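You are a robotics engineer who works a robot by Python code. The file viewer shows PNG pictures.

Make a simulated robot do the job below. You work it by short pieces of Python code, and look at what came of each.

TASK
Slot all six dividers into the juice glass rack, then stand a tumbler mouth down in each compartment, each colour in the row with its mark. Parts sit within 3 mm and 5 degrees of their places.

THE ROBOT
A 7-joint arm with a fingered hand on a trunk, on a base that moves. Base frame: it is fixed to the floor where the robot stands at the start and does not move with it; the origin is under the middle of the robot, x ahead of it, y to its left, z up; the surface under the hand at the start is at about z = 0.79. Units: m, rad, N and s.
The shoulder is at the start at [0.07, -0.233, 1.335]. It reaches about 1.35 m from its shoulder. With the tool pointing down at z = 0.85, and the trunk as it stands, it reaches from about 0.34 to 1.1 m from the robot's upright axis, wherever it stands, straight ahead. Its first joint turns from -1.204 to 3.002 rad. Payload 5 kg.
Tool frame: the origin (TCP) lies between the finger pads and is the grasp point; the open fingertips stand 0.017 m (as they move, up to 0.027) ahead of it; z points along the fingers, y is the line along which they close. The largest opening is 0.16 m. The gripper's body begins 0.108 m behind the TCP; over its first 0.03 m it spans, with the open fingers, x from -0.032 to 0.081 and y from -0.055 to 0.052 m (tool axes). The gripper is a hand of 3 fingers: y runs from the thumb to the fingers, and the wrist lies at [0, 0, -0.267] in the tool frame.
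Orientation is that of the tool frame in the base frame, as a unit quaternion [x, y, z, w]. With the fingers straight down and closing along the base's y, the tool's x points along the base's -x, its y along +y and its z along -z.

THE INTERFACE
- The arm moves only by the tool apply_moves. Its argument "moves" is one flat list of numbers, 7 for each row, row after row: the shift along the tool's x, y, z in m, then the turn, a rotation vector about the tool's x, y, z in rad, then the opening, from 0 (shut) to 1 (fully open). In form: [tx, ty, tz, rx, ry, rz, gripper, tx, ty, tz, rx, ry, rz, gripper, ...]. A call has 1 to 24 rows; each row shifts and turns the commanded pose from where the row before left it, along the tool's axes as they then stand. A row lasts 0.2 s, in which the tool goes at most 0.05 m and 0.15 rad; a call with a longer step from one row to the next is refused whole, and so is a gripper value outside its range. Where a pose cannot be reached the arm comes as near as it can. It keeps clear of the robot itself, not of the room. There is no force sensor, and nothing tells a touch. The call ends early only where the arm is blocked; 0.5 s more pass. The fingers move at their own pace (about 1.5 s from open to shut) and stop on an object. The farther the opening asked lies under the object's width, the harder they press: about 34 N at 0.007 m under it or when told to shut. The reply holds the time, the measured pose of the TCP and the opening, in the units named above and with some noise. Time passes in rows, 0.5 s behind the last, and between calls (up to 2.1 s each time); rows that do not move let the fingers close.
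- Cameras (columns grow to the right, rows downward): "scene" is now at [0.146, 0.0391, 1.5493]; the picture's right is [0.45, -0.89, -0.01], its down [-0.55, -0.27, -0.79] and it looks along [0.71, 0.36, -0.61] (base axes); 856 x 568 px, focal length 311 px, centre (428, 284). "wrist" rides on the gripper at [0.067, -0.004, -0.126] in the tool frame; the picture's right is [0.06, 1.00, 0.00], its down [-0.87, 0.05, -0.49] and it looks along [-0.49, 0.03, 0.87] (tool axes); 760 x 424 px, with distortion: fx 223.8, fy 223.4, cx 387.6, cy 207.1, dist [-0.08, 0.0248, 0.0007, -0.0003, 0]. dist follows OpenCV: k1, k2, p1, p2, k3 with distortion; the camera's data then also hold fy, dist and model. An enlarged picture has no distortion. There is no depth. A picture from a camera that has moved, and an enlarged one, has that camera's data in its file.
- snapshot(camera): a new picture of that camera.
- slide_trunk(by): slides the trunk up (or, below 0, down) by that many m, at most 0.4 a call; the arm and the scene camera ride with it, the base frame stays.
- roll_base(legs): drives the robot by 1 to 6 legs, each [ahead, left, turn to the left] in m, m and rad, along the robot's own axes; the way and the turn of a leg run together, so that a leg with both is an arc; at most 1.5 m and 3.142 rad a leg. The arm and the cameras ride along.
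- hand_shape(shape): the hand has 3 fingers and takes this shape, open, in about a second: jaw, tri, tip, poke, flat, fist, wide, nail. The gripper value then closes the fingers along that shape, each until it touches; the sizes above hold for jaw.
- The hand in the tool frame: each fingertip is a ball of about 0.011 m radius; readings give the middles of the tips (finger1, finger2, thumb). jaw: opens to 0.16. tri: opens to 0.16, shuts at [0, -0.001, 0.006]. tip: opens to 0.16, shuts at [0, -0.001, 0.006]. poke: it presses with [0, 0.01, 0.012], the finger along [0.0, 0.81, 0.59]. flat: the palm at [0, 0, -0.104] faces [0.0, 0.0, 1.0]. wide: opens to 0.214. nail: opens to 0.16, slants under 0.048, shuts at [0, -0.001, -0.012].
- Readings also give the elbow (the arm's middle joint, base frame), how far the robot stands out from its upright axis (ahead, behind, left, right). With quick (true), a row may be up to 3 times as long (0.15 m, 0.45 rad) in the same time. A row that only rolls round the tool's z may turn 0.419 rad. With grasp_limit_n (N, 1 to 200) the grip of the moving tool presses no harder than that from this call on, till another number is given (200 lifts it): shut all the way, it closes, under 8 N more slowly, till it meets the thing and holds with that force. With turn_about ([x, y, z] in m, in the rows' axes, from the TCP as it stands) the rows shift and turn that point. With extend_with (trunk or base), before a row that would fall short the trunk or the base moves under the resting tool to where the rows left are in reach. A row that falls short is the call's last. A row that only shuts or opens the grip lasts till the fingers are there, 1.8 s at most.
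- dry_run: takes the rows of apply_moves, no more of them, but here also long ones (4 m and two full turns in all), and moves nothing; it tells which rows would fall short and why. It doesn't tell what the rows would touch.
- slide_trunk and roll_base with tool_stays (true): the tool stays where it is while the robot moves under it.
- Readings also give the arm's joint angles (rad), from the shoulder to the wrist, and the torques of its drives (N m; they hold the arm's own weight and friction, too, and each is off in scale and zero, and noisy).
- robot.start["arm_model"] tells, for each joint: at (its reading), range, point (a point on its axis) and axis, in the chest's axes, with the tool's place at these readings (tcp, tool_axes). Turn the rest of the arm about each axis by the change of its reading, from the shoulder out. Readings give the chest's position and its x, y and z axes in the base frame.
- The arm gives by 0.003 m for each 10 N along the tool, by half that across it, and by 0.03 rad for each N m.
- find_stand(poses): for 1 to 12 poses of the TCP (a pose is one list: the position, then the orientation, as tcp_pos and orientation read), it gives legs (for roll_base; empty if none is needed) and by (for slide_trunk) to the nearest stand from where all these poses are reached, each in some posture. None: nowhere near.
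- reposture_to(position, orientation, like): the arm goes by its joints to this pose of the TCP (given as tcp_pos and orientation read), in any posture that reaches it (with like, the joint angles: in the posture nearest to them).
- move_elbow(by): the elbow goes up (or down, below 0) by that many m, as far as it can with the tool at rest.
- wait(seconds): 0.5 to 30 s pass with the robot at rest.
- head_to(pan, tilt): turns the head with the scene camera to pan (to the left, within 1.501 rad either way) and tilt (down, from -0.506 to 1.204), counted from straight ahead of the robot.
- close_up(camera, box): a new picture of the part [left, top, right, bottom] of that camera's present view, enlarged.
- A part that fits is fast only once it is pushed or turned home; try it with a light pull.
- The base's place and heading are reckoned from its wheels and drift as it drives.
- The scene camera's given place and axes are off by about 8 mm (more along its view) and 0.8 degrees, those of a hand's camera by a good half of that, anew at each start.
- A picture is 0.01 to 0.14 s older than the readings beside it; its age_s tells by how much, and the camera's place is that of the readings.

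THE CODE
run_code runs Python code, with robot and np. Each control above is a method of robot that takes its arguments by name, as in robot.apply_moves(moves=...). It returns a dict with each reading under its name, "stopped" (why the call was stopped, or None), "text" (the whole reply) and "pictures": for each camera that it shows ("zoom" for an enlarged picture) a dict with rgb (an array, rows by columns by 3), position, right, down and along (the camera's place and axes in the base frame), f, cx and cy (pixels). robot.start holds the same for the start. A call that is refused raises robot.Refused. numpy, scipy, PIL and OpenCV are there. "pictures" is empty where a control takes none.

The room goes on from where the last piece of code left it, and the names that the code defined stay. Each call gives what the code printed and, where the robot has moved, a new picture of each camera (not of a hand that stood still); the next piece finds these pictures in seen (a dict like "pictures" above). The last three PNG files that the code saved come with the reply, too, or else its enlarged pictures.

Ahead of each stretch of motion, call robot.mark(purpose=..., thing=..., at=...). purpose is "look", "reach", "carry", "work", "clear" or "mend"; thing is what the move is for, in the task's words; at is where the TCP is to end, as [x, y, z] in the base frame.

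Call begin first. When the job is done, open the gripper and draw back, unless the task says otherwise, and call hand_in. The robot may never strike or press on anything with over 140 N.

Request:
begin()

```text
The code runs in /workdir/runs/start0.
time: 0.0
tcp_pos: [0.6841, -0.1123, 1.101]
orientation: [0.0, 1.0, 0.0, 0.0]
gripper_width: 0.1599
shape: jaw
fingertips: [[0.015, 0.0903, 0.0074], [-0.016, 0.09, 0.007], [-0.0001, -0.0923, 0.005]]
joint angles: [1.965, 0.571, -1.819, 1.991, -1.41, 0.284, 1.403]
joint torques: [34.19, -3.68, 15.58, -3.76, -0.05, 0.21, -0.68]
elbow: [0.5282, -0.5058, 1.5165]
trunk travel left (down, up): [-0.725, 0.215]
robot x, y, heading: [0.0013, 0.0038, 0.001]
stands out: [0.738, 0.28, 0.28, 0.597]
chest position: [0.0062, -0.0047, 1.3344]
chest axes: [[1.0, 0.0, -0.0046], [0.0, 1.0, 0.0033], [0.0046, -0.0033, 1.0]]
head pan, tilt: [0.463, 0.654]
at 0 s; pictures: scene, wrist
```

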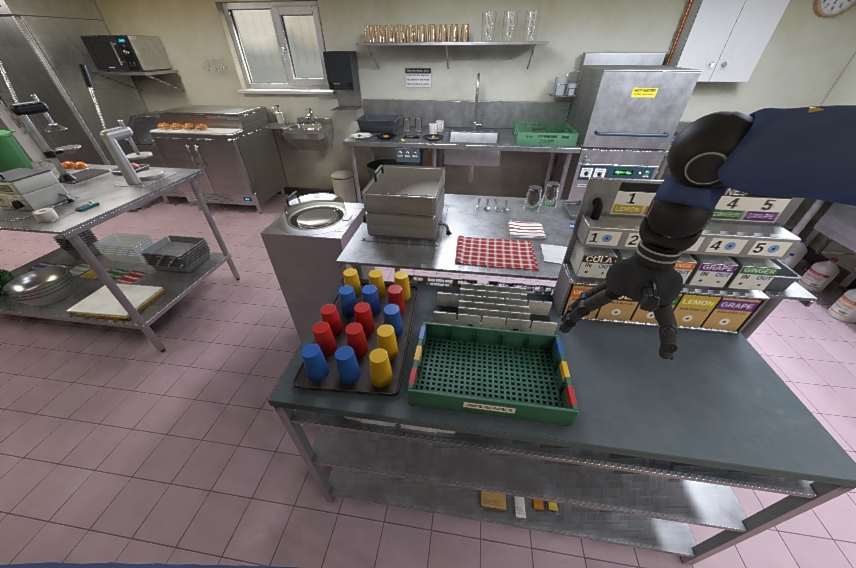

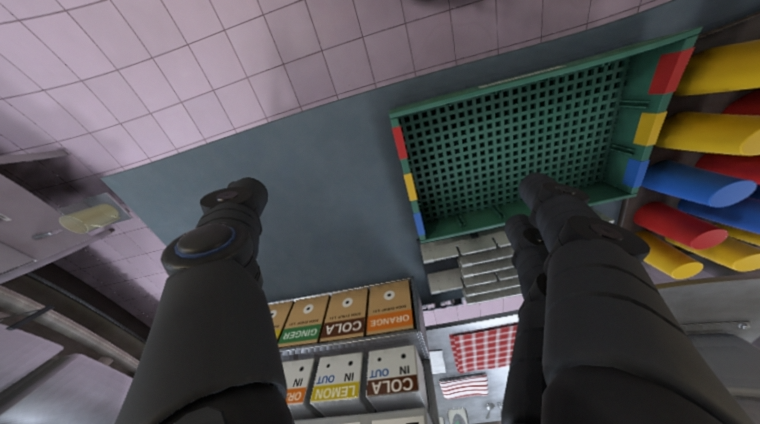

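```python
import json
print(robot.start.keys())
for k,v in robot.start.items():
    if k!='pictures': print(k, v if k!='text' else '')
for c,p in robot.start['pictures'].items():
    print(c,{k:v for k,v in p.items() if k!='rgb'})
r=robot.close_up(camera='scene',box=[400,265,600,435])
print(r['text'])
z1=r['pictures']['zoom']; print({k:v for k,v in z1.items() if k!='rgb'}, z1['rgb'].shape)
r=robot.close_up(camera='scene',box=[425,270,570,350])
z2=r['pictures']['zoom']
r=robot.close_up(camera='scene',box=[275,255,435,410])
z3=r['pictures']['zoom']
```

```text
dict_keys(['stopped', 'text', 'time', 'tcp_pos', 'orientation', 'gripper_width', 'shape', 'fingertips', 'joint angles', 'joint torques', 'elbow', 'trunk travel left (down, up)', 'robot x, y, heading', 'stands out', 'chest position', 'chest axes', 'head pan, tilt', 'pictures', 'arm_model'])
stopped None
text 
time 0.0
tcp_pos [0.6841, -0.1123, 1.101]
orientation [0.0, 1.0, 0.0, 0.0]
gripper_width 0.1599
shape jaw
fingertips [[0.015, 0.0903, 0.0074], [-0.016, 0.09, 0.007], [-0.0001, -0.0923, 0.005]]
joint angles [1.965, 0.571, -1.819, 1.991, -1.41, 0.284, 1.403]
joint torques [34.19, -3.68, 15.58, -3.76, -0.05, 0.21, -0.68]
elbow [0.5282, -0.5058, 1.5165]
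trunk travel left (down, up) [-0.725, 0.215]
robot x, y, heading [0.0013, 0.0038, 0.001]
stands out [0.738, 0.28, 0.28, 0.597]
chest position [0.0062, -0.0047, 1.3344]
chest axes [[1.0, 0.0, -0.0046], [0.0, 1.0, 0.0033], [0.0046, -0.0033, 1.0]]
head pan, tilt [0.463, 0.654]
arm_model {'at': [1.96542, 0.5709, -1.81793, 1.99142, -1.41092, 0.28536, 1.4029], 'range': [[-1.15192, 2.96706], [-0.40143, 2.56563], [-2.56563, 2.56563], [0.03491, 2.51327], [-1.46608, 1.46608], [-2.00713, 2.00713], [-3.00197, 3.00197]], 'point': [[0.0639, -0.1408, 0.0013], [0.0639, -0.2287, 0.0016], [0.1945, -0.3196, 0.057], [0.5211, -0.5008, 0.1854], [0.6461, -0.0976, 0.1299], [0.673, -0.1025, 0.0397], [0.6735, -0.1029, -0.0153]], 'axis': [[0.0, -1.0, 0.0033], [0.3887, -0.0031, -0.9214], [0.7753, -0.5393, 0.3288], [-0.2551, 0.209, 0.9441], [0.9436, -0.1592, 0.2902], [0.1677, 0.9858, -0.0044], [0.0083, -0.0058, -0.9999]], 'slides': [False, False, False, False, False, False, False], 'tcp': [0.6752, -0.1041, -0.227], 'tool_axes': [[-1.0, 0.0005, -0.0083], [0.0006, 1.0, -0.0058], [0.0083, -0.0058, -0.9999]]}
scene {'position': array([0.146 , 0.0391, 1.5493]), 'right': array([ 0.4465, -0.8948, -0.005 ]), 'down': array([-0.5484, -0.2692, -0.7917]), 'along': array([ 0.7071,  0.3562, -0.6109]), 'f': 311.1, 'cx': 428.0, 'cy': 284.0, 'age_s': 0.033}
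wrist {'position': array([ 0.6178, -0.1166,  1.2256]), 'right': array([-5.980e-02,  9.982e-01,  1.000e-04]), 'down': array([0.8689, 0.052 , 0.4923]), 'along': array([ 0.4914,  0.0295, -0.8704]), 'f': 223.8, 'cx': 387.6, 'cy': 207.1, 'fy': 223.4, 'dist': array([-0.08  ,  0.0248,  0.0007, -0.0003,  0.    ]), 'model': 'radial', 'age_s': 0.019}
3.34 times; it has an f, cx and cy of its own
{'position': array([0.146 , 0.0391, 1.5493]), 'right': array([ 0.4465, -0.8948, -0.005 ]), 'down': array([-0.5484, -0.2692, -0.7917]), 'along': array([ 0.7071,  0.3562, -0.6109]), 'f': 1039.4, 'cx': 187.4, 'cy': 63.5, 'age_s': 0.033} (568, 856, 3)
at 0 s; pictures: 002_zoom.png, 003_zoom.png, 004_zoom.png
```

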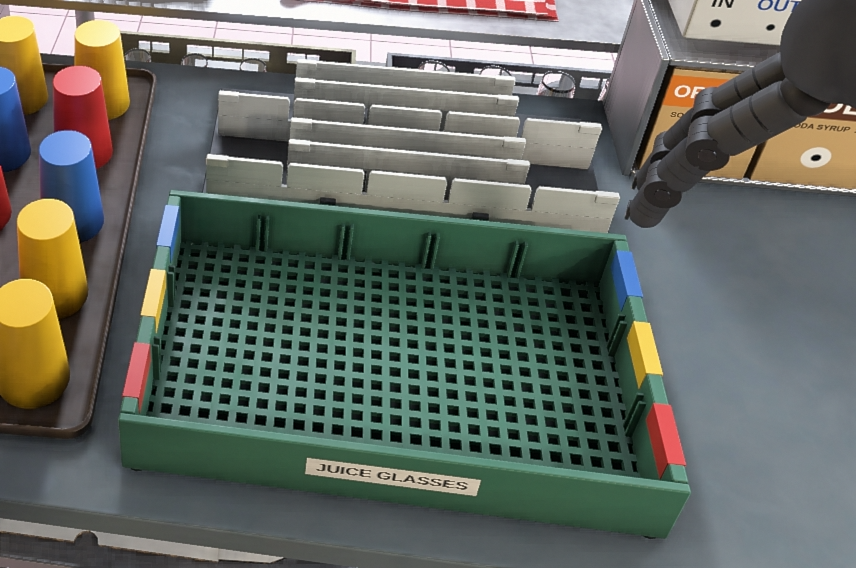

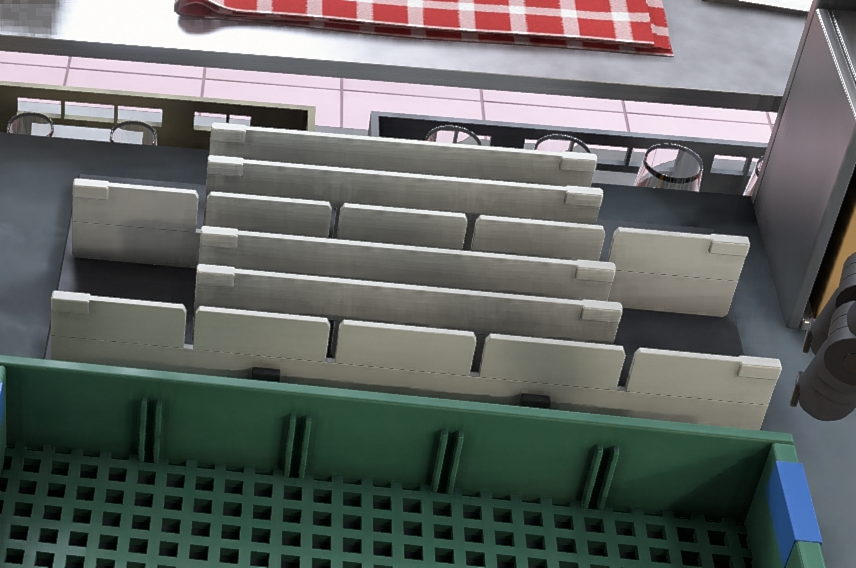

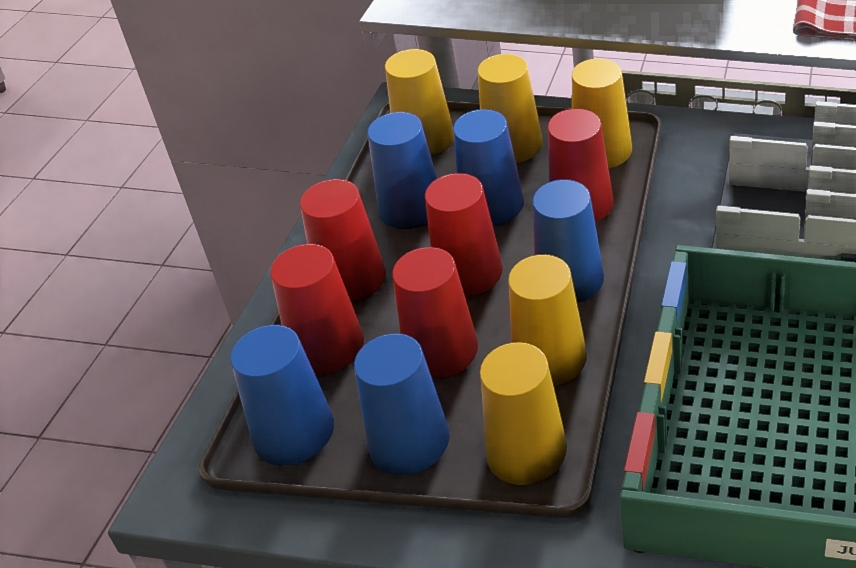

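```python
import cv2, os
from PIL import Image
from scipy.spatial.transform import Rotation as Rot
from scipy.optimize import least_squares
np.set_printoptions(precision=4,suppress=True,linewidth=160)
print(os.getcwd(), os.listdir('.'))
def ray(p,u,v):
    if 'dist' in p and p.get('dist') is not None and np.any(p['dist']):
        K=np.array([[p['f'],0,p['cx']],[0,p.get('fy',p['f']),p['cy']],[0,0,1]])
        x,y=cv2.undistortPoints(np.array([[[u,v]]],float),K,np.array(p['dist']))[0,0]
    else:
        x=(u-p['cx'])/p['f']; y=(v-p['cy'])/p.get('fy',p['f'])
    d=x*p['right']+y*p['down']+p['along']
    return d/np.linalg.norm(d)
def hit(p,u,v,z):
    d=ray(p,u,v); t=(z-p['position'][2])/d[2]
    return p['position']+t*d
def proj(p,X):
    X=np.atleast_2d(X)-p['position']
    x=X@p['right']/(X@p['along']); y=X@p['down']/(X@p['along'])
    if 'dist' in p and p.get('dist') is not None:
        k1,k2,p1,p2,k3=p['dist']; r2=x*x+y*y; s=1+k1*r2+k2*r2*r2+k3*r2**3
        x,y=x*s+2*p1*x*y+p2*(r2+2*x*x), y*s+p1*(r2+2*y*y)+2*p2*x*y
    return np.stack([p['f']*x+p['cx'],p.get('fy',p['f'])*y+p['cy']],1)
def zoom(cam,box):
    return robot.close_up(camera=cam,box=[float(b) for b in box])['pictures']['zoom']
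za=zoom('scene',[400,310,500,410+0])
zb=zoom('scene',[490,320,600,430])
zc=zoom('wrist',[380,10,720,260])
for z in (za,zb,zc): print({k:v for k,v in z.items() if k!='rgb'}, z['rgb'].shape)
```

```text
/workdir/runs/start0 ['now.json', '.link', '.new', '.mark', '.shown', 'printed.txt', 'pics']
{'position': array([0.146 , 0.0391, 1.5493]), 'right': array([ 0.4465, -0.8948, -0.005 ]), 'down': array([-0.5484, -0.2692, -0.7917]), 'along': array([ 0.7071,  0.3562, -0.6109]), 'f': 1766.9, 'cx': 303.0, 'cy': -147.7, 'age_s': 0.033} (568, 856, 3)
{'position': array([0.146 , 0.0391, 1.5493]), 'right': array([ 0.4465, -0.8948, -0.005 ]), 'down': array([-0.5484, -0.2692, -0.7917]), 'along': array([ 0.7071,  0.3562, -0.6109]), 'f': 1606.3, 'cx': -176.1, 'cy': -185.9, 'age_s': 0.033} (568, 856, 3)
{'position': array([ 0.6178, -0.1166,  1.2256]), 'right': array([-0.0598,  0.9982,  0.0001]), 'down': array([0.8689, 0.052 , 0.4923]), 'along': array([ 0.4914,  0.0295, -0.8704]), 'f': 353.5, 'cx': 110.9, 'cy': 334.2, 'age_s': 0.019} (422, 760, 3)
at 0 s; pictures: 005_zoom.png, 006_zoom.png, 007_zoom.png
```

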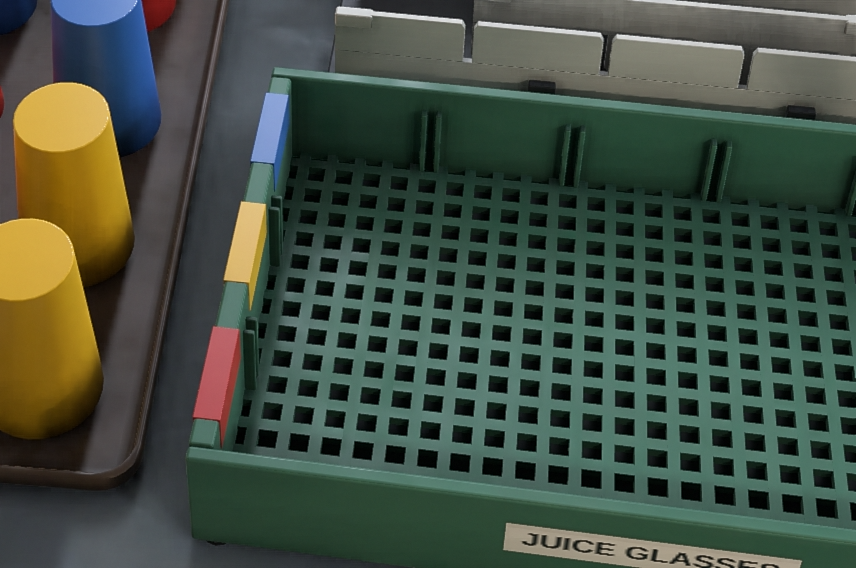

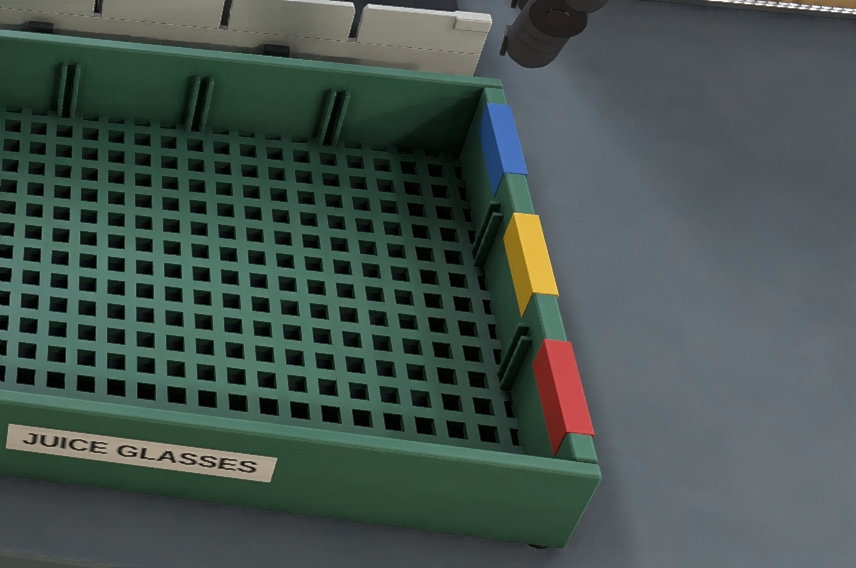

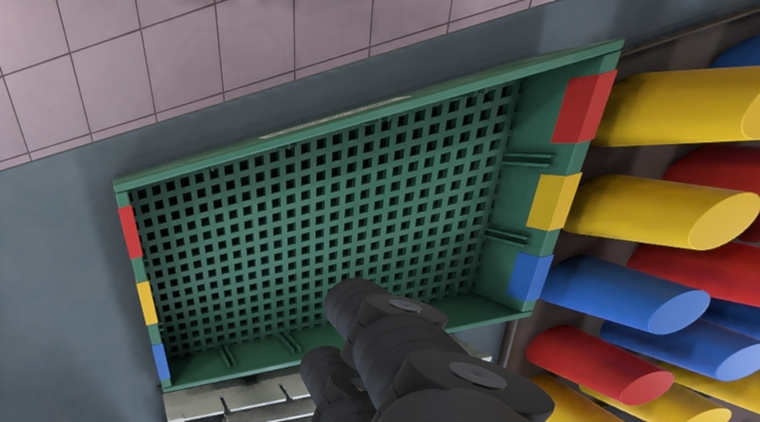

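```python
def tri(obs):
    A=np.zeros((3,3));b=np.zeros(3)
    for p,u,v in obs:
        d=ray(p,u,v); M=np.eye(3)-np.outer(d,d); A+=M; b+=M@p['position']
    X=np.linalg.solve(A,b)
    res=[np.linalg.norm(np.cross(X-p['position'],ray(p,u,v))) for p,u,v in obs]
    return X,np.array(res)
C={'FL':[(za,274,69),(zc,531,316)],'NL':[(za,187,449),(zc,624,41)],'FR':[(zb,502,80),(zc,163,392)],'NR':[(zb,601,474),(zc,114,182)]}
P={}
for k,o in C.items():
    P[k],res=tri(o); print(k,P[k],res)
for a,b in [('FL','FR'),('NL','NR'),('NL','FL'),('NR','FR')]:
    d=P[b]-P[a]; print(a,b,np.linalg.norm(d),np.degrees(np.arctan2(d[1],d[0])))
for z in [0.86,0.87,0.88]:
    Q={k:hit(*o[0],z) for k,o in C.items()}
    print(z,Q)
    for a,b in [('FL','FR'),('NL','NR'),('NL','FL'),('NR','FR')]:
        d=Q[b]-Q[a]; print(a,b,np.linalg.norm(d),np.degrees(np.arctan2(d[1],d[0])))
zd=zoom('scene',[430,275,500,335])
ze=zoom('scene',[495,280,565,340])
zf=zoom('wrist',[410,215,540,320])
```

```text
FL [0.7662 0.3704 0.8616] [0.0046 0.0046]
NL [0.5291 0.2908 0.8643] [0.0014 0.0014]
FR [ 0.9323 -0.0242  0.8249] [0.0022 0.0022]
NR [ 0.6598 -0.1052  0.8553] [0.0063 0.0063]
FL FR 0.4297196209973016 -67.17076984726762
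NL NR 0.4171179239053289 -71.73748756737149
NL FL 0.2501578137315762 18.567744380649696
NR FR 0.28597589497762804 16.56313568116393
0.86 {'FL': array([0.7619, 0.3681, 0.86  ]), 'NL': array([0.5327, 0.2935, 0.86  ]), 'FR': array([ 0.8916, -0.0221,  0.86  ]), 'NR': array([ 0.6585, -0.0984,  0.86  ])}
FL FR 0.41121052734082925 -71.61545436159949
NL NR 0.4116290583760594 -72.21338674993889
NL FL 0.2409641395646633 18.02833450353886
NR FR 0.24525759548486026 18.12711031201588
0.87 {'FL': array([0.7529, 0.3633, 0.87  ]), 'NL': array([0.5271, 0.2898, 0.87  ]), 'FR': array([ 0.8808, -0.0212,  0.87  ]), 'NR': array([ 0.6511, -0.0964,  0.87  ])}
FL FR 0.40524490239754146 -71.61545436159946
NL NR 0.4056573616057698 -72.2133867499389
NL FL 0.23746835921409512 18.028334503538858
NR FR 0.24169952794554717 18.127110312015866
0.88 {'FL': array([0.744 , 0.3585, 0.88  ]), 'NL': array([0.5215, 0.2861, 0.88  ]), 'FR': array([ 0.8699, -0.0204,  0.88  ]), 'NR': array([ 0.6436, -0.0945,  0.88  ])}
FL FR 0.3992792774542536 -71.61545436159949
NL NR 0.3996856648354803 -72.2133867499389
NL FL 0.23397257886352704 18.028334503538844
NR FR 0.23814146040623385 18.12711031201587
at 0 s; pictures: 008_zoom.png, 009_zoom.png, 010_zoom.png
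```

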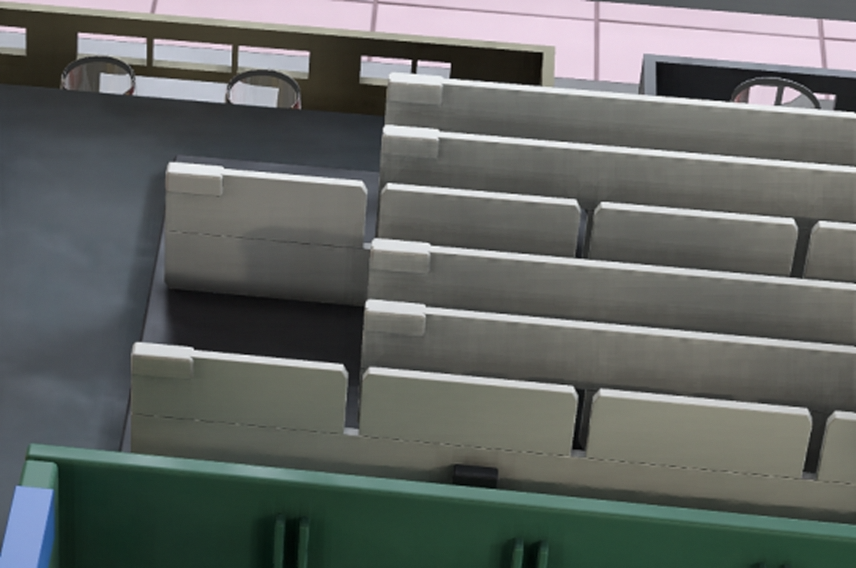

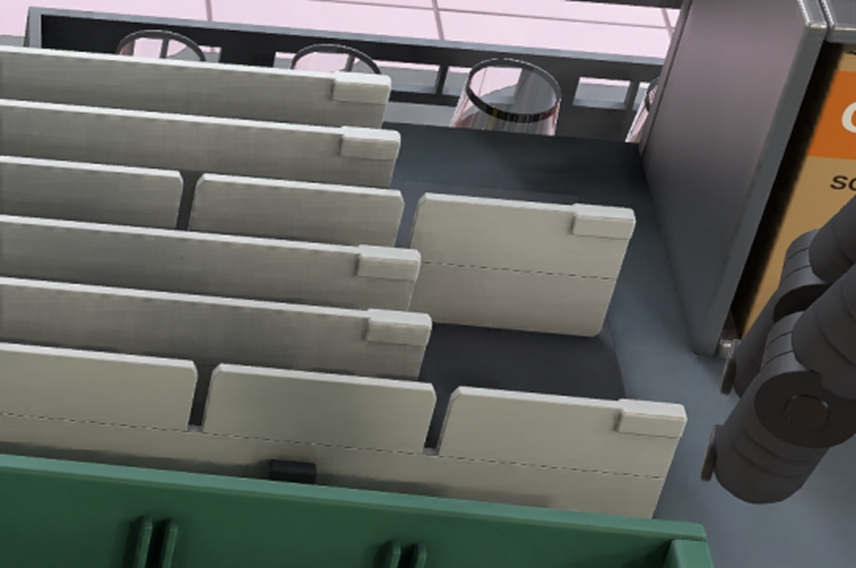

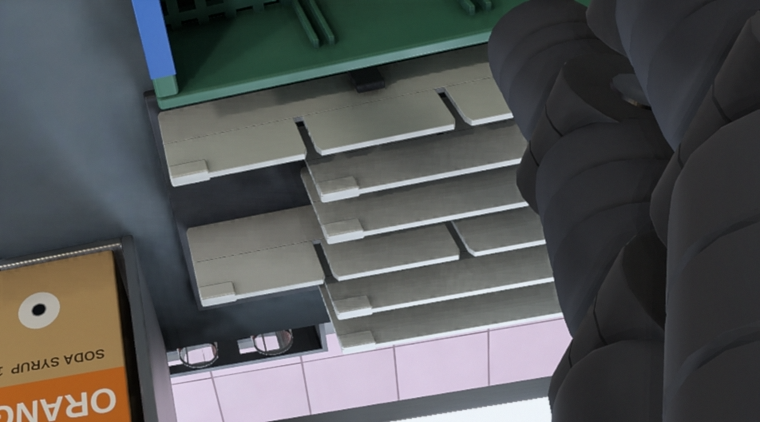

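```python
s0=robot.start['pictures']['scene']
th=np.radians(18.1)
Rz=lambda a: Rot.from_euler('z',a).as_matrix()
O=np.array([0.711,0.135,0])
def loc(X): return Rz(-th)@(np.array(X)-O)
print('table edge', [loc(hit(s0,u,v,0.79)) for u,v in [(268,401),(850,484),(740,334),(412,284)]])
# divider right top ends: scene ze and wrist zf
obs={'L1':[(ze,686,405),(zf,173,186)],'S1':[(ze,431,315),(zf,323,201)],'S2':[(ze,420,251),(zf,329,243)],'L2':[(ze,635,209),(zf,201,306)],'S3':[(ze,400,132),(zf,337,319)],'S4':[(ze,391,76),(zf,343,353)]}
for k,o in obs.items():
    X,res=tri(o); print(k,loc(X),res, loc(hit(*o[0],0.855)), loc(hit(*o[1],0.855)))
for k,(u,v) in {'L1':(132,343),'S1':(366,300),'S2':(371,240),'L2':(167,164),'S3':(384,126),'S4':(388,73)}.items():
    print(k,loc(hit(zd,u,v,0.855)))
tops={'Y':[(411,64),(503,69),(597,73),(540,276),(514,368)],'B':[(394,128),(481,126),(561,198),(266,349),(388,359)],'R':[(574,126),(330,198),(454,191),(303,265),(424,269)]}
for c,l in tops.items():
    for u,v in l: print(c,hit(z3,u,v,0.90),loc(hit(z3,u,v,0.90)))
print(tri([(z3,561,198),(zc,679,312)]),tri([(z3,540,276),(zc,724,221)]),tri([(z3,574,126),(zc,651,388)]))
```

```text
table edge [array([-0.1646,  0.5834,  0.79  ]), array([-0.1675, -0.7769,  0.79  ]), array([ 0.2836, -0.8218,  0.79  ]), array([0.3971, 0.2955, 0.79  ])]
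L1 [ 0.2154 -0.2221  0.8302] [0.0042 0.0042] [ 0.1826 -0.211   0.855 ] [ 0.1968 -0.2207  0.855 ]
S1 [ 0.2341 -0.1363  0.8451] [0.0051 0.0051] [ 0.2154 -0.1324  0.855 ] [ 0.2309 -0.1371  0.855 ]
S2 [ 0.2672 -0.1361  0.847 ] [0.006 0.006] [ 0.2485 -0.1322  0.855 ] [ 0.267  -0.1368  0.855 ]
L2 [ 0.3159 -0.2213  0.8366] [0.0069 0.0069] [ 0.2824 -0.2106  0.855 ] [ 0.3036 -0.2214  0.855 ]
S3 [ 0.3355 -0.1368  0.8481] [0.0073 0.0073] [ 0.315 -0.132  0.855] [ 0.3384 -0.1378  0.855 ]
S4 [ 0.3652 -0.1362  0.8519] [0.0076 0.0076] [ 0.3487 -0.1321  0.855 ] [ 0.3739 -0.1368  0.855 ]
L1 [0.1808 0.1795 0.855 ]
S1 [0.2145 0.1008 0.855 ]
S2 [0.2471 0.1013 0.855 ]
L2 [0.2799 0.1795 0.855 ]
S3 [0.314  0.1009 0.855 ]
S4 [0.3473 0.1015 0.855 ]
Y [0.8353 0.6987 0.9   ] [0.2933 0.4972 0.9   ]
Y [0.8681 0.6128 0.9   ] [0.2978 0.4053 0.9   ]
Y [0.9028 0.527  0.9   ] [0.3041 0.3131 0.9   ]
Y [0.6495 0.4299 0.9   ] [0.0331 0.2994 0.9   ]
Y [0.5643 0.3973 0.9   ] [-0.058   0.2949  0.9   ]
B [0.7474 0.65   0.9   ] [0.1946 0.4782 0.9   ]
B [0.7849 0.5804 0.9   ] [0.2086 0.4004 0.9   ]
B [0.7339 0.4631 0.9   ] [0.1237 0.3047 0.9   ]
B [0.4985 0.5702 0.9   ] [-0.0668  0.4797  0.9   ]
B [0.5307 0.484  0.9   ] [-0.063   0.3877  0.9   ]
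R [0.8223 0.5041 0.9   ] [0.2205 0.3162 0.9   ]
R [0.6475 0.6387 0.9   ] [0.0962 0.4985 0.9   ]
R [0.7012 0.5496 0.9   ] [0.1195 0.3972 0.9   ]
R [0.5766 0.6048 0.9   ] [0.0182 0.4884 0.9   ]
R [0.6154 0.5161 0.9   ] [0.0275 0.3919 0.9   ]
(array([0.7374, 0.465 , 0.901 ]), array([0.0035, 0.0035])) (array([0.651 , 0.4308, 0.9011]), array([0.002, 0.002])) (array([0.8265, 0.5056, 0.9039]), array([0.0058, 0.0058]))
at 0 s; pictures: none, as the robot has not moved
```

```python
am=robot.start['arm_model']
q0=np.array(am['at']); rng=np.array(am['range']); pts=np.array(am['point']); axs=np.array(am['axis']); axs/=np.linalg.norm(axs,axis=1)[:,None]
T0=np.array(am['tcp']); R0=np.array(am['tool_axes']).T
def fk(q):
    R=np.eye(3); t=np.zeros(3); js=[]
    for i in range(7):
        js.append(R@pts[i]+t)
        Ri=Rot.from_rotvec(axs[i]*(q[i]-q0[i])).as_matrix()
        t=R@(pts[i]-Ri@pts[i])+t; R=R@Ri
    return R@T0+t,R@R0,js
def Rtool(psi):  # tool x at heading psi, z down
    x=np.array([np.cos(psi),np.sin(psi),0]); z=np.array([0,0,-1.]); return np.stack([x,np.cross(z,x),z],1)
def ik(p,R,qi):
    mid=rng.mean(1); half=(rng[:,1]-rng[:,0])/2
    def f(q):
        a,B,_=fk(q); return np.r_[(a-p)*100,Rot.from_matrix(R.T@B).as_rotvec()*30,0.05*((q-mid)/half)**3]
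    s=least_squares(f,np.clip(qi,rng[:,0]+1e-3,rng[:,1]-1e-3),bounds=(rng[:,0],rng[:,1]))
    a,B,js=fk(s.x); return s.x,np.linalg.norm(a-p),js
tg=[((0.18,-0.015,0.845),-90),((0.36,-0.015,0.845),-90),((-0.04,0,0.85),-90),((0,-0.115,0.85),0),((0,0.115,0.85),0),((-0.077,-0.155,0.89),-45),((-0.077,-0.155,0.89),-135),((0.295,0.497,0.89),-45),((0.295,0.497,0.89),-135),((-0.065,0.48,0.89),-135),((-0.065,0.48,1.02),-135),((-0.077,0.155,1.02),-135),((0.295,0.497,1.02),-135)]
for st in [(-0.56,0.33,0),(-0.62,0.30,0),(-0.62,0.22,0),(-0.6,0.25,-18)]:
    print(st)
    for p,psi in tg:
        h=np.radians(st[2]); pr=Rz(-h)@(np.array(p)-[st[0],st[1],0])-np.array([0.005,-0.008,1.334])
        q,e,js=ik(pr,Rtool(np.radians(psi)-h),q0+[0,0,0,0,0,0,-np.radians(psi+180)])
        print('  ',p,psi,np.round(q,2),round(e,4),'elbow',np.round(js[3]+[0,0,1.334],2))
```

```text
(-0.56, 0.33, 0)
   (0.18, -0.015, 0.845) -90 [ 1.7   0.83 -2.06  1.77 -1.16  0.01 -0.65] 0.0 elbow [ 0.47 -0.62  1.37]
   (0.36, -0.015, 0.845) -90 [ 1.65  0.58 -2.08  1.23 -1.16  0.22 -0.89] 0.0 elbow [ 0.55 -0.51  1.36]
   (-0.04, 0, 0.85) -90 [ 1.7   1.04 -2.08  2.28 -1.22 -0.2  -0.38] 0.0 elbow [ 0.38 -0.7   1.36]
   (0, -0.115, 0.85) 0 [ 1.68  1.21 -2.02  2.12 -1.25 -0.14 -2.27] 0.0 elbow [ 0.29 -0.74  1.35]
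   (0, 0.115, 0.85) 0 [ 1.73  0.75 -2.11  2.22 -1.15 -0.16 -1.74] 0.0 elbow [ 0.49 -0.59  1.39]
   (-0.077, -0.155, 0.89) -45 [ 1.67  1.41 -1.91  2.26 -1.37 -0.14 -1.52] 0.0 elbow [ 0.19 -0.78  1.34]
   (-0.077, -0.155, 0.89) -135 [ 1.67  1.41 -1.91  2.26 -1.37 -0.14  0.05] 0.0 elbow [ 0.19 -0.78  1.34]
   (0.295, 0.497, 0.89) -45 [ 1.72 -0.07 -2.08  1.17 -1.14  0.34 -1.08] 0.0 elbow [ 0.62 -0.16  1.4 ]
   (0.295, 0.497, 0.89) -135 [ 1.72 -0.07 -2.08  1.17 -1.14  0.33  0.49] 0.0 elbow [ 0.62 -0.16  1.4 ]
   (-0.065, 0.48, 0.89) -135 [ 1.81  0.   -2.01  2.07 -1.07  0.01  1.23] 0.0 elbow [ 0.61 -0.2   1.45]
   (-0.065, 0.48, 1.02) -135 [ 2.04  0.04 -1.93  2.13 -1.03  0.23  1.28] 0.0 elbow [ 0.57 -0.21  1.58]
   (-0.077, 0.155, 1.02) -135 [ 2.1   0.69 -2.1   2.48 -1.14  0.11  0.93] 0.0 elbow [ 0.47 -0.56  1.55]
   (0.295, 0.497, 1.02) -135 [ 1.92 -0.07 -2.12  1.24 -1.13  0.51  0.54] 0.0 elbow [ 0.59 -0.16  1.51]
(-0.62, 0.3, 0)
   (0.18, -0.015, 0.845) -90 [ 1.69  0.72 -2.07  1.62 -1.15  0.08 -0.68] 0.0 elbow [ 0.51 -0.57  1.38]
   (0.36, -0.015, 0.845) -90 [ 1.62  0.43 -2.09  0.99 -1.17  0.31 -0.96] 0.0 elbow [ 0.59 -0.43  1.35]
   (-0.04, 0, 0.85) -90 [ 1.72  0.92 -2.09  2.17 -1.19 -0.14 -0.38] 0.0 elbow [ 0.43 -0.66  1.37]
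   (0, -0.115, 0.85) 0 [ 1.71  1.08 -2.06  2.02 -1.21 -0.09 -2.24] 0.0 elbow [ 0.36 -0.71  1.36]
   (0, 0.115, 0.85) 0 [ 1.73  0.67 -2.1   2.08 -1.13 -0.09 -1.78] 0.0 elbow [ 0.52 -0.55  1.39]
   (-0.077, -0.155, 0.89) -45 [ 1.78  1.26 -2.05  2.18 -1.31 -0.1  -1.47] 0.0 elbow [ 0.27 -0.75  1.36]
   (-0.077, -0.155, 0.89) -135 [ 1.78  1.26 -2.04  2.18 -1.31 -0.1   0.1 ] 0.0 elbow [ 0.27 -0.75  1.36]
   (0.295, 0.497, 0.89) -45 [ 1.67 -0.21 -2.13  0.85 -1.18  0.46 -1.24] 0.0 elbow [ 0.61 -0.08  1.37]
   (0.295, 0.497, 0.89) -135 [ 1.67 -0.21 -2.13  0.85 -1.18  0.45  0.33] 0.0 elbow [ 0.61 -0.08  1.37]
   (-0.065, 0.48, 0.89) -135 [ 1.8  -0.02 -2.01  1.91 -1.07  0.08  1.11] 0.0 elbow [ 0.61 -0.18  1.45]
   (-0.065, 0.48, 1.02) -135 [ 2.03  0.01 -1.96  1.97 -1.04  0.28  1.17] 0.0 elbow [ 0.57 -0.2   1.57]
   (-0.077, 0.155, 1.02) -135 [ 2.07  0.62 -2.09  2.34 -1.13  0.15  0.86] 0.0 elbow [ 0.49 -0.53  1.55]
   (0.295, 0.497, 1.02) -135 [ 1.87 -0.2  -2.19  0.94 -1.16  0.64  0.4 ] 0.0 elbow [ 0.59 -0.08  1.48]
(-0.62, 0.22, 0)
   (0.18, -0.015, 0.845) -90 [ 1.7   0.61 -2.07  1.64 -1.13  0.08 -0.55] 0.0 elbow [ 0.54 -0.52  1.38]
   (0.36, -0.015, 0.845) -90 [ 1.63  0.35 -2.1   1.01 -1.16  0.31 -0.87] 0.0 elbow [ 0.6  -0.39  1.35]
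   (-0.04, 0, 0.85) -90 [ 1.72  0.76 -2.1   2.18 -1.15 -0.14 -0.21] 0.0 elbow [ 0.49 -0.59  1.39]
   (0, -0.115, 0.85) 0 [ 1.72  0.95 -2.08  2.07 -1.18 -0.1  -2.07] 0.0 elbow [ 0.42 -0.67  1.37]
   (0, 0.115, 0.85) 0 [ 1.74  0.51 -2.1   2.06 -1.11 -0.07 -1.65] 0.0 elbow [ 0.57 -0.47  1.4 ]
   (-0.077, -0.155, 0.89) -45 [ 1.81  1.11 -2.1   2.24 -1.26 -0.11 -1.27] 0.0 elbow [ 0.34 -0.72  1.39]
   (-0.077, -0.155, 0.89) -135 [ 1.81  1.11 -2.1   2.24 -1.26 -0.11  0.3 ] 0.0 elbow [ 0.34 -0.72  1.38]
   (0.295, 0.497, 0.89) -45 [ 1.65 -0.4  -2.31  0.62 -1.12  0.66 -1.21] 0.0007 elbow [0.57 0.02 1.35]
   (0.295, 0.497, 0.89) -135 [ 1.65 -0.4  -2.31  0.62 -1.12  0.66  0.36] 0.0007 elbow [0.57 0.02 1.35]
   (-0.065, 0.48, 0.89) -135 [ 1.78 -0.15 -1.98  1.77 -1.09  0.12  1.12] 0.0 elbow [ 0.6  -0.11  1.44]
   (-0.065, 0.48, 1.02) -135 [ 2.01 -0.12 -1.93  1.83 -1.06  0.32  1.18] 0.0 elbow [ 0.57 -0.12  1.56]
   (-0.077, 0.155, 1.02) -135 [ 2.06  0.45 -2.05  2.29 -1.09  0.17  0.99] 0.0 elbow [ 0.53 -0.44  1.57]
   (0.295, 0.497, 1.02) -135 [ 1.85 -0.39 -2.34  0.73 -1.11  0.82  0.43] 0.0 elbow [0.56 0.01 1.45]
(-0.6, 0.25, -18)
   (0.18, -0.015, 0.845) -90 [ 1.69  0.25 -2.07  1.47 -1.11  0.16 -0.65] 0.0 elbow [ 0.61 -0.33  1.39]
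   (0.36, -0.015, 0.845) -90 [ 1.58 -0.09 -2.17  0.68 -1.18  0.47 -1.03] 0.0 elbow [ 0.62 -0.15  1.32]
   (-0.04, 0, 0.85) -90 [ 1.74  0.43 -2.09  2.05 -1.1  -0.06 -0.32] 0.0 elbow [ 0.58 -0.43  1.41]
   (0, -0.115, 0.85) 0 [ 1.74  0.58 -2.1   1.93 -1.11 -0.01 -2.15] 0.0 elbow [ 0.55 -0.51  1.4 ]
   (0, 0.115, 0.85) 0 [ 1.74  0.2  -2.08  1.94 -1.07 -0.   -1.76] 0.0 elbow [ 0.62 -0.31  1.41]
   (-0.077, -0.155, 0.89) -45 [ 1.81  0.74 -2.11  2.11 -1.16 -0.03 -1.35] 0.0 elbow [ 0.49 -0.58  1.42]
   (-0.077, -0.155, 0.89) -135 [ 1.81  0.74 -2.11  2.11 -1.16 -0.03  0.22] 0.0 elbow [ 0.49 -0.58  1.42]
   (0.295, 0.497, 0.89) -45 [ 1.45 -0.4  -1.6   0.83 -1.33 -0.1  -1.45] 0.0466 elbow [0.56 0.03 1.28]
   (0.295, 0.497, 0.89) -135 [ 1.45 -0.4  -1.6   0.83 -1.33 -0.1   0.12] 0.0466 elbow [0.56 0.03 1.28]
   (-0.065, 0.48, 0.89) -135 [ 1.76 -0.39 -1.9   1.69 -1.15  0.12  0.99] 0.0 elbow [0.56 0.02 1.42]
   (-0.065, 0.48, 1.02) -135 [ 2.03 -0.37 -1.82  1.76 -1.07  0.34  1.06] 0.0 elbow [0.53 0.01 1.55]
   (-0.077, 0.155, 1.02) -135 [ 2.04  0.19 -1.98  2.19 -1.05  0.21  0.86] 0.0 elbow [ 0.57 -0.3   1.58]
   (0.295, 0.497, 1.02) -135 [ 1.67 -0.4  -1.65  0.89 -1.35  0.14  0.22] 0.0448 elbow [0.56 0.03 1.38]
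at 0 s; pictures: none, as the robot has not moved
```

```python
tgt=O+Rz(th)@np.array([-0.58,0.30,0]); d=tgt[:2]-np.array([0.0013,0.0038]); t=th-0.001
V=np.array([[np.sin(t)/t,-(1-np.cos(t))/t],[(1-np.cos(t))/t,np.sin(t)/t]])
leg=np.linalg.solve(V,d); print(tgt,leg)
tcp_after=tgt+Rz(th)@np.array([0.683,-0.116,1.101])
robot.mark(purpose='reach',thing='first long divider (stand square to the table)',at=[float(x) for x in tcp_after])
r=robot.roll_base(legs=[[float(leg[0]),float(leg[1]),float(t)]])
print(r['text'])
r=robot.head_to(pan=-0.2,tilt=0.88)
print(r['text'])
```

```text
[0.0665 0.24   0.    ] [0.1018 0.2239]
time: 2.4
tcp_pos: [0.7467, 0.3537, 1.1004]
orientation: [-0.163, 0.987, 0.001, -0.001]
gripper_width: 0.16
shape: jaw
fingertips: [[0.0152, 0.0901, 0.0063], [-0.015, 0.0902, 0.0059], [-0.0001, -0.0923, 0.005]]
joint angles: [1.965, 0.572, -1.817, 1.991, -1.41, 0.286, 1.401]
joint torques: [34.36, -4.0, 15.72, -4.1, 0.13, 0.1, -0.72]
elbow: [0.7254, -0.0689, 1.5163]
trunk travel left (down, up): [-0.725, 0.215]
robot x, y, heading: [0.0601, 0.2384, 0.325]
stands out: [0.738, 0.28, 0.28, 0.598]
chest position: [0.0691, 0.2357, 1.3346]
chest axes: [[0.9464, 0.3229, -0.0046], [-0.3229, 0.9464, 0.0031], [0.0054, -0.0015, 1.0]]
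head pan, tilt: [0.463, 0.654]
time: 3.9
tcp_pos: [0.7468, 0.3535, 1.1004]
orientation: [-0.163, 0.987, 0.001, -0.001]
gripper_width: 0.16
shape: jaw
fingertips: [[0.0152, 0.0901, 0.0063], [-0.015, 0.0902, 0.0059], [-0.0001, -0.0923, 0.005]]
joint angles: [1.965, 0.571, -1.817, 1.991, -1.41, 0.286, 1.401]
joint torques: [34.16, -3.54, 15.46, -3.83, 0.11, 0.17, -0.72]
elbow: [0.7254, -0.0689, 1.5163]
trunk travel left (down, up): [-0.725, 0.215]
robot x, y, heading: [0.0601, 0.2382, 0.325]
stands out: [0.738, 0.28, 0.28, 0.598]
chest position: [0.0692, 0.2352, 1.3345]
chest axes: [[0.9465, 0.3227, -0.0046], [-0.3227, 0.9465, 0.0034], [0.0054, -0.0017, 1.0]]
head pan, tilt: [-0.202, 0.88]
at 4 s; pictures: scene, wrist
```

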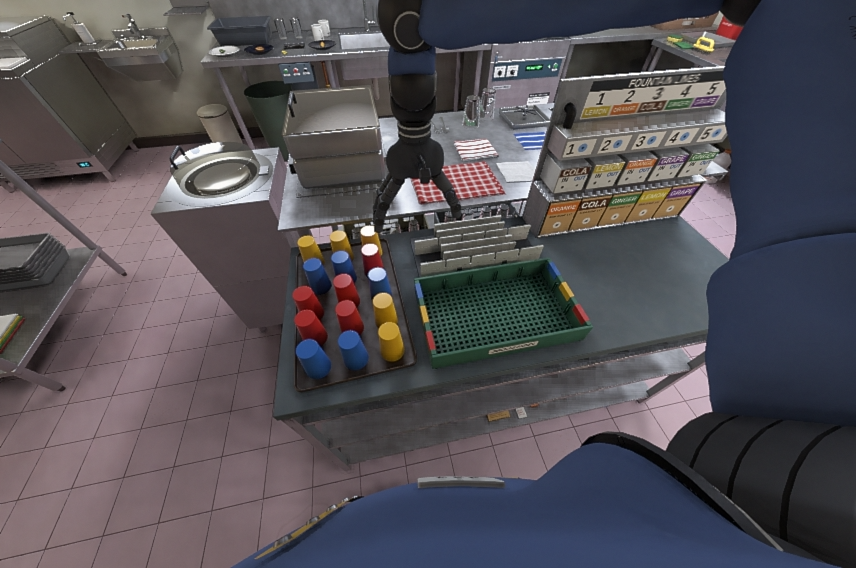

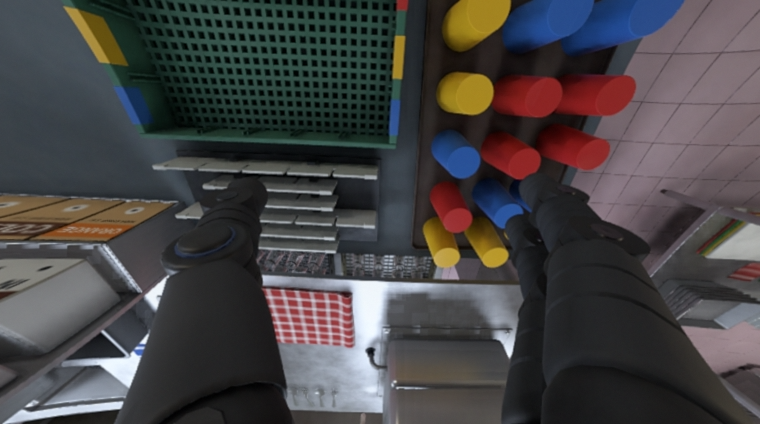

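```python
import pickle,time
state={'r':r}
PICS={}
def keep(name,p,cam):
    p=dict(p); p['cam']=cam; p['tcp']=np.array(state['r']['tcp_pos']); p['q']=np.array(state['r']['orientation']); p['read']={k:v for k,v in state['r'].items() if k not in('pictures','text')}
    PICS[name]=p; return p
def Z(name,cam,box):
    rr=robot.close_up(camera=cam,box=[float(b) for b in box])
    p=keep(name,rr['pictures']['zoom'],cam); return p
def show(name,p,box=None,sc=1):
    im=p['rgb'] if isinstance(p,dict) else p
    if box is not None: im=im[box[1]:box[3],box[0]:box[2]]
    if sc!=1: im=cv2.resize(im,None,fx=sc,fy=sc,interpolation=cv2.INTER_CUBIC)
    Image.fromarray(im).save(name+'.png')
keep('s1',seen['scene'],'scene'); keep('w1',seen['wrist'],'wrist')
for c in seen: print(c,{k:v for k,v in seen[c].items() if k!='rgb'})
a=Z('s1a','scene',[405,205,555,300])
b=Z('s1b','scene',[405,275,555,372])
c=Z('s1c','scene',[470,252,613,347])
rr=robot.snapshot(camera='wrist'); print(rr.keys(), rr['text'], {k:v for k,v in rr['pictures']['wrist'].items() if k!='rgb'})
show('a',a);show('b',b);show('c',c)
```

```text
scene {'position': array([0.2032, 0.2621, 1.5278]), 'right': array([ 0.1264, -0.992 , -0.0024]), 'down': array([-0.7682, -0.0964, -0.6329]), 'along': array([ 0.6275,  0.0819, -0.7743]), 'f': 311.1, 'cx': 428.0, 'cy': 284.0, 'age_s': 0.037}
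wrist {'position': array([0.6838, 0.3274, 1.2261]), 'right': array([-0.3803,  0.9248,  0.0017]), 'down': array([0.8061, 0.3306, 0.4908]), 'along': array([ 0.4533,  0.1881, -0.8713]), 'f': 223.8, 'cx': 387.6, 'cy': 207.1, 'fy': 223.4, 'dist': array([-0.08  ,  0.0248,  0.0007, -0.0003,  0.    ]), 'model': 'radial', 'age_s': 0.024}
dict_keys(['stopped', 'text', 'taken', 'pictures']) taken {'position': array([0.6838, 0.3274, 1.2261]), 'right': array([-0.3803,  0.9248,  0.0017]), 'down': array([0.8061, 0.3306, 0.4908]), 'along': array([ 0.4533,  0.1881, -0.8713]), 'f': 223.8, 'cx': 387.6, 'cy': 207.1, 'fy': 223.4, 'dist': array([-0.08  ,  0.0248,  0.0007, -0.0003,  0.    ]), 'model': 'radial', 'age_s': 0.024}
at 4 s; pictures: a.png, b.png, c.png
```

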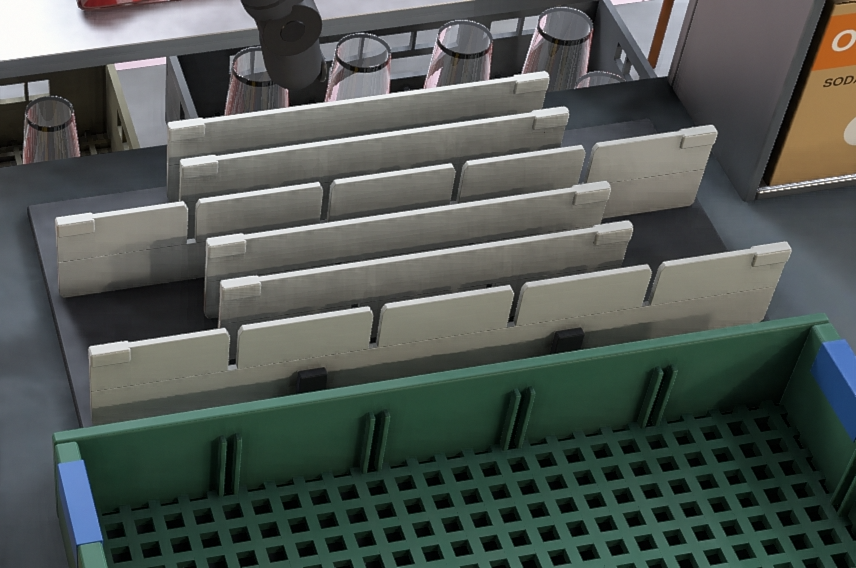

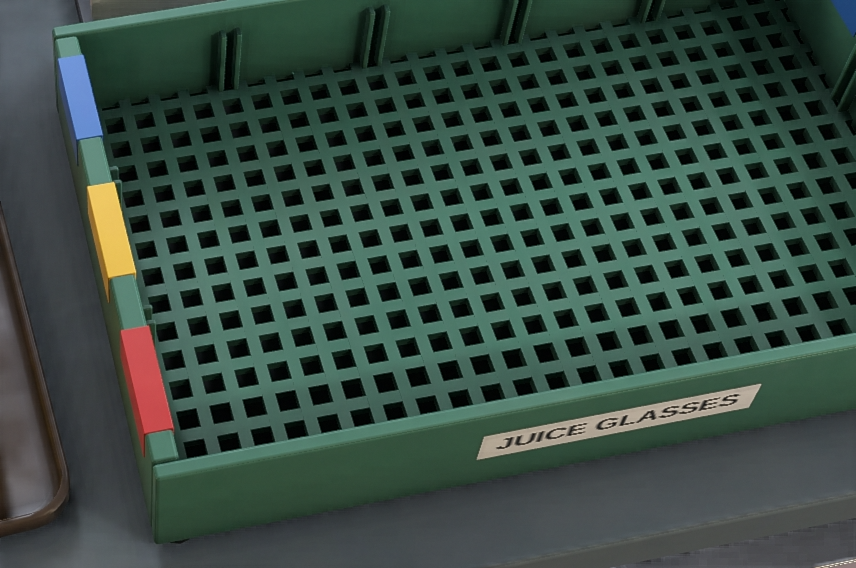

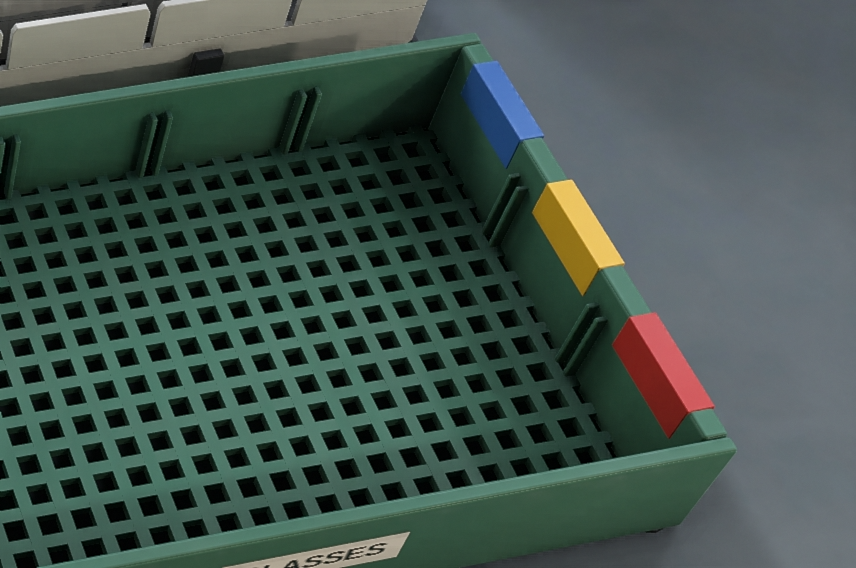

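```python
a=Z('w1a','wrist',[280,110,420,190])
b=Z('w1b','wrist',[260,160,420,255])
c=Z('w1c','wrist',[60,0,300,190])
d_=Z('w1d','wrist',[300,0,430,100])
for p in (a,b,c): print({k:p[k] for k in ('position','right','down','along','f','cx','cy')})
show('a',a);show('b',b);show('c',c)
```

```text
{'position': array([0.6838, 0.3274, 1.2261]), 'right': array([-0.3803,  0.9248,  0.0017]), 'down': array([0.8061, 0.3306, 0.4908]), 'along': array([ 0.4533,  0.1881, -0.8713]), 'f': 1133.1, 'cx': 577.6, 'cy': 508.4}
{'position': array([0.6838, 0.3274, 1.2261]), 'right': array([-0.3803,  0.9248,  0.0017]), 'down': array([0.8061, 0.3306, 0.4908]), 'along': array([ 0.4533,  0.1881, -0.8713]), 'f': 964.1, 'cx': 592.3, 'cy': 209.1}
{'position': array([0.6838, 0.3274, 1.2261]), 'right': array([-0.3803,  0.9248,  0.0017]), 'down': array([0.8061, 0.3306, 0.4908]), 'along': array([ 0.4533,  0.1881, -0.8713]), 'f': 462.0, 'cx': 826.9, 'cy': 457.3}
at 4 s; pictures: a.png, b.png, c.png
```

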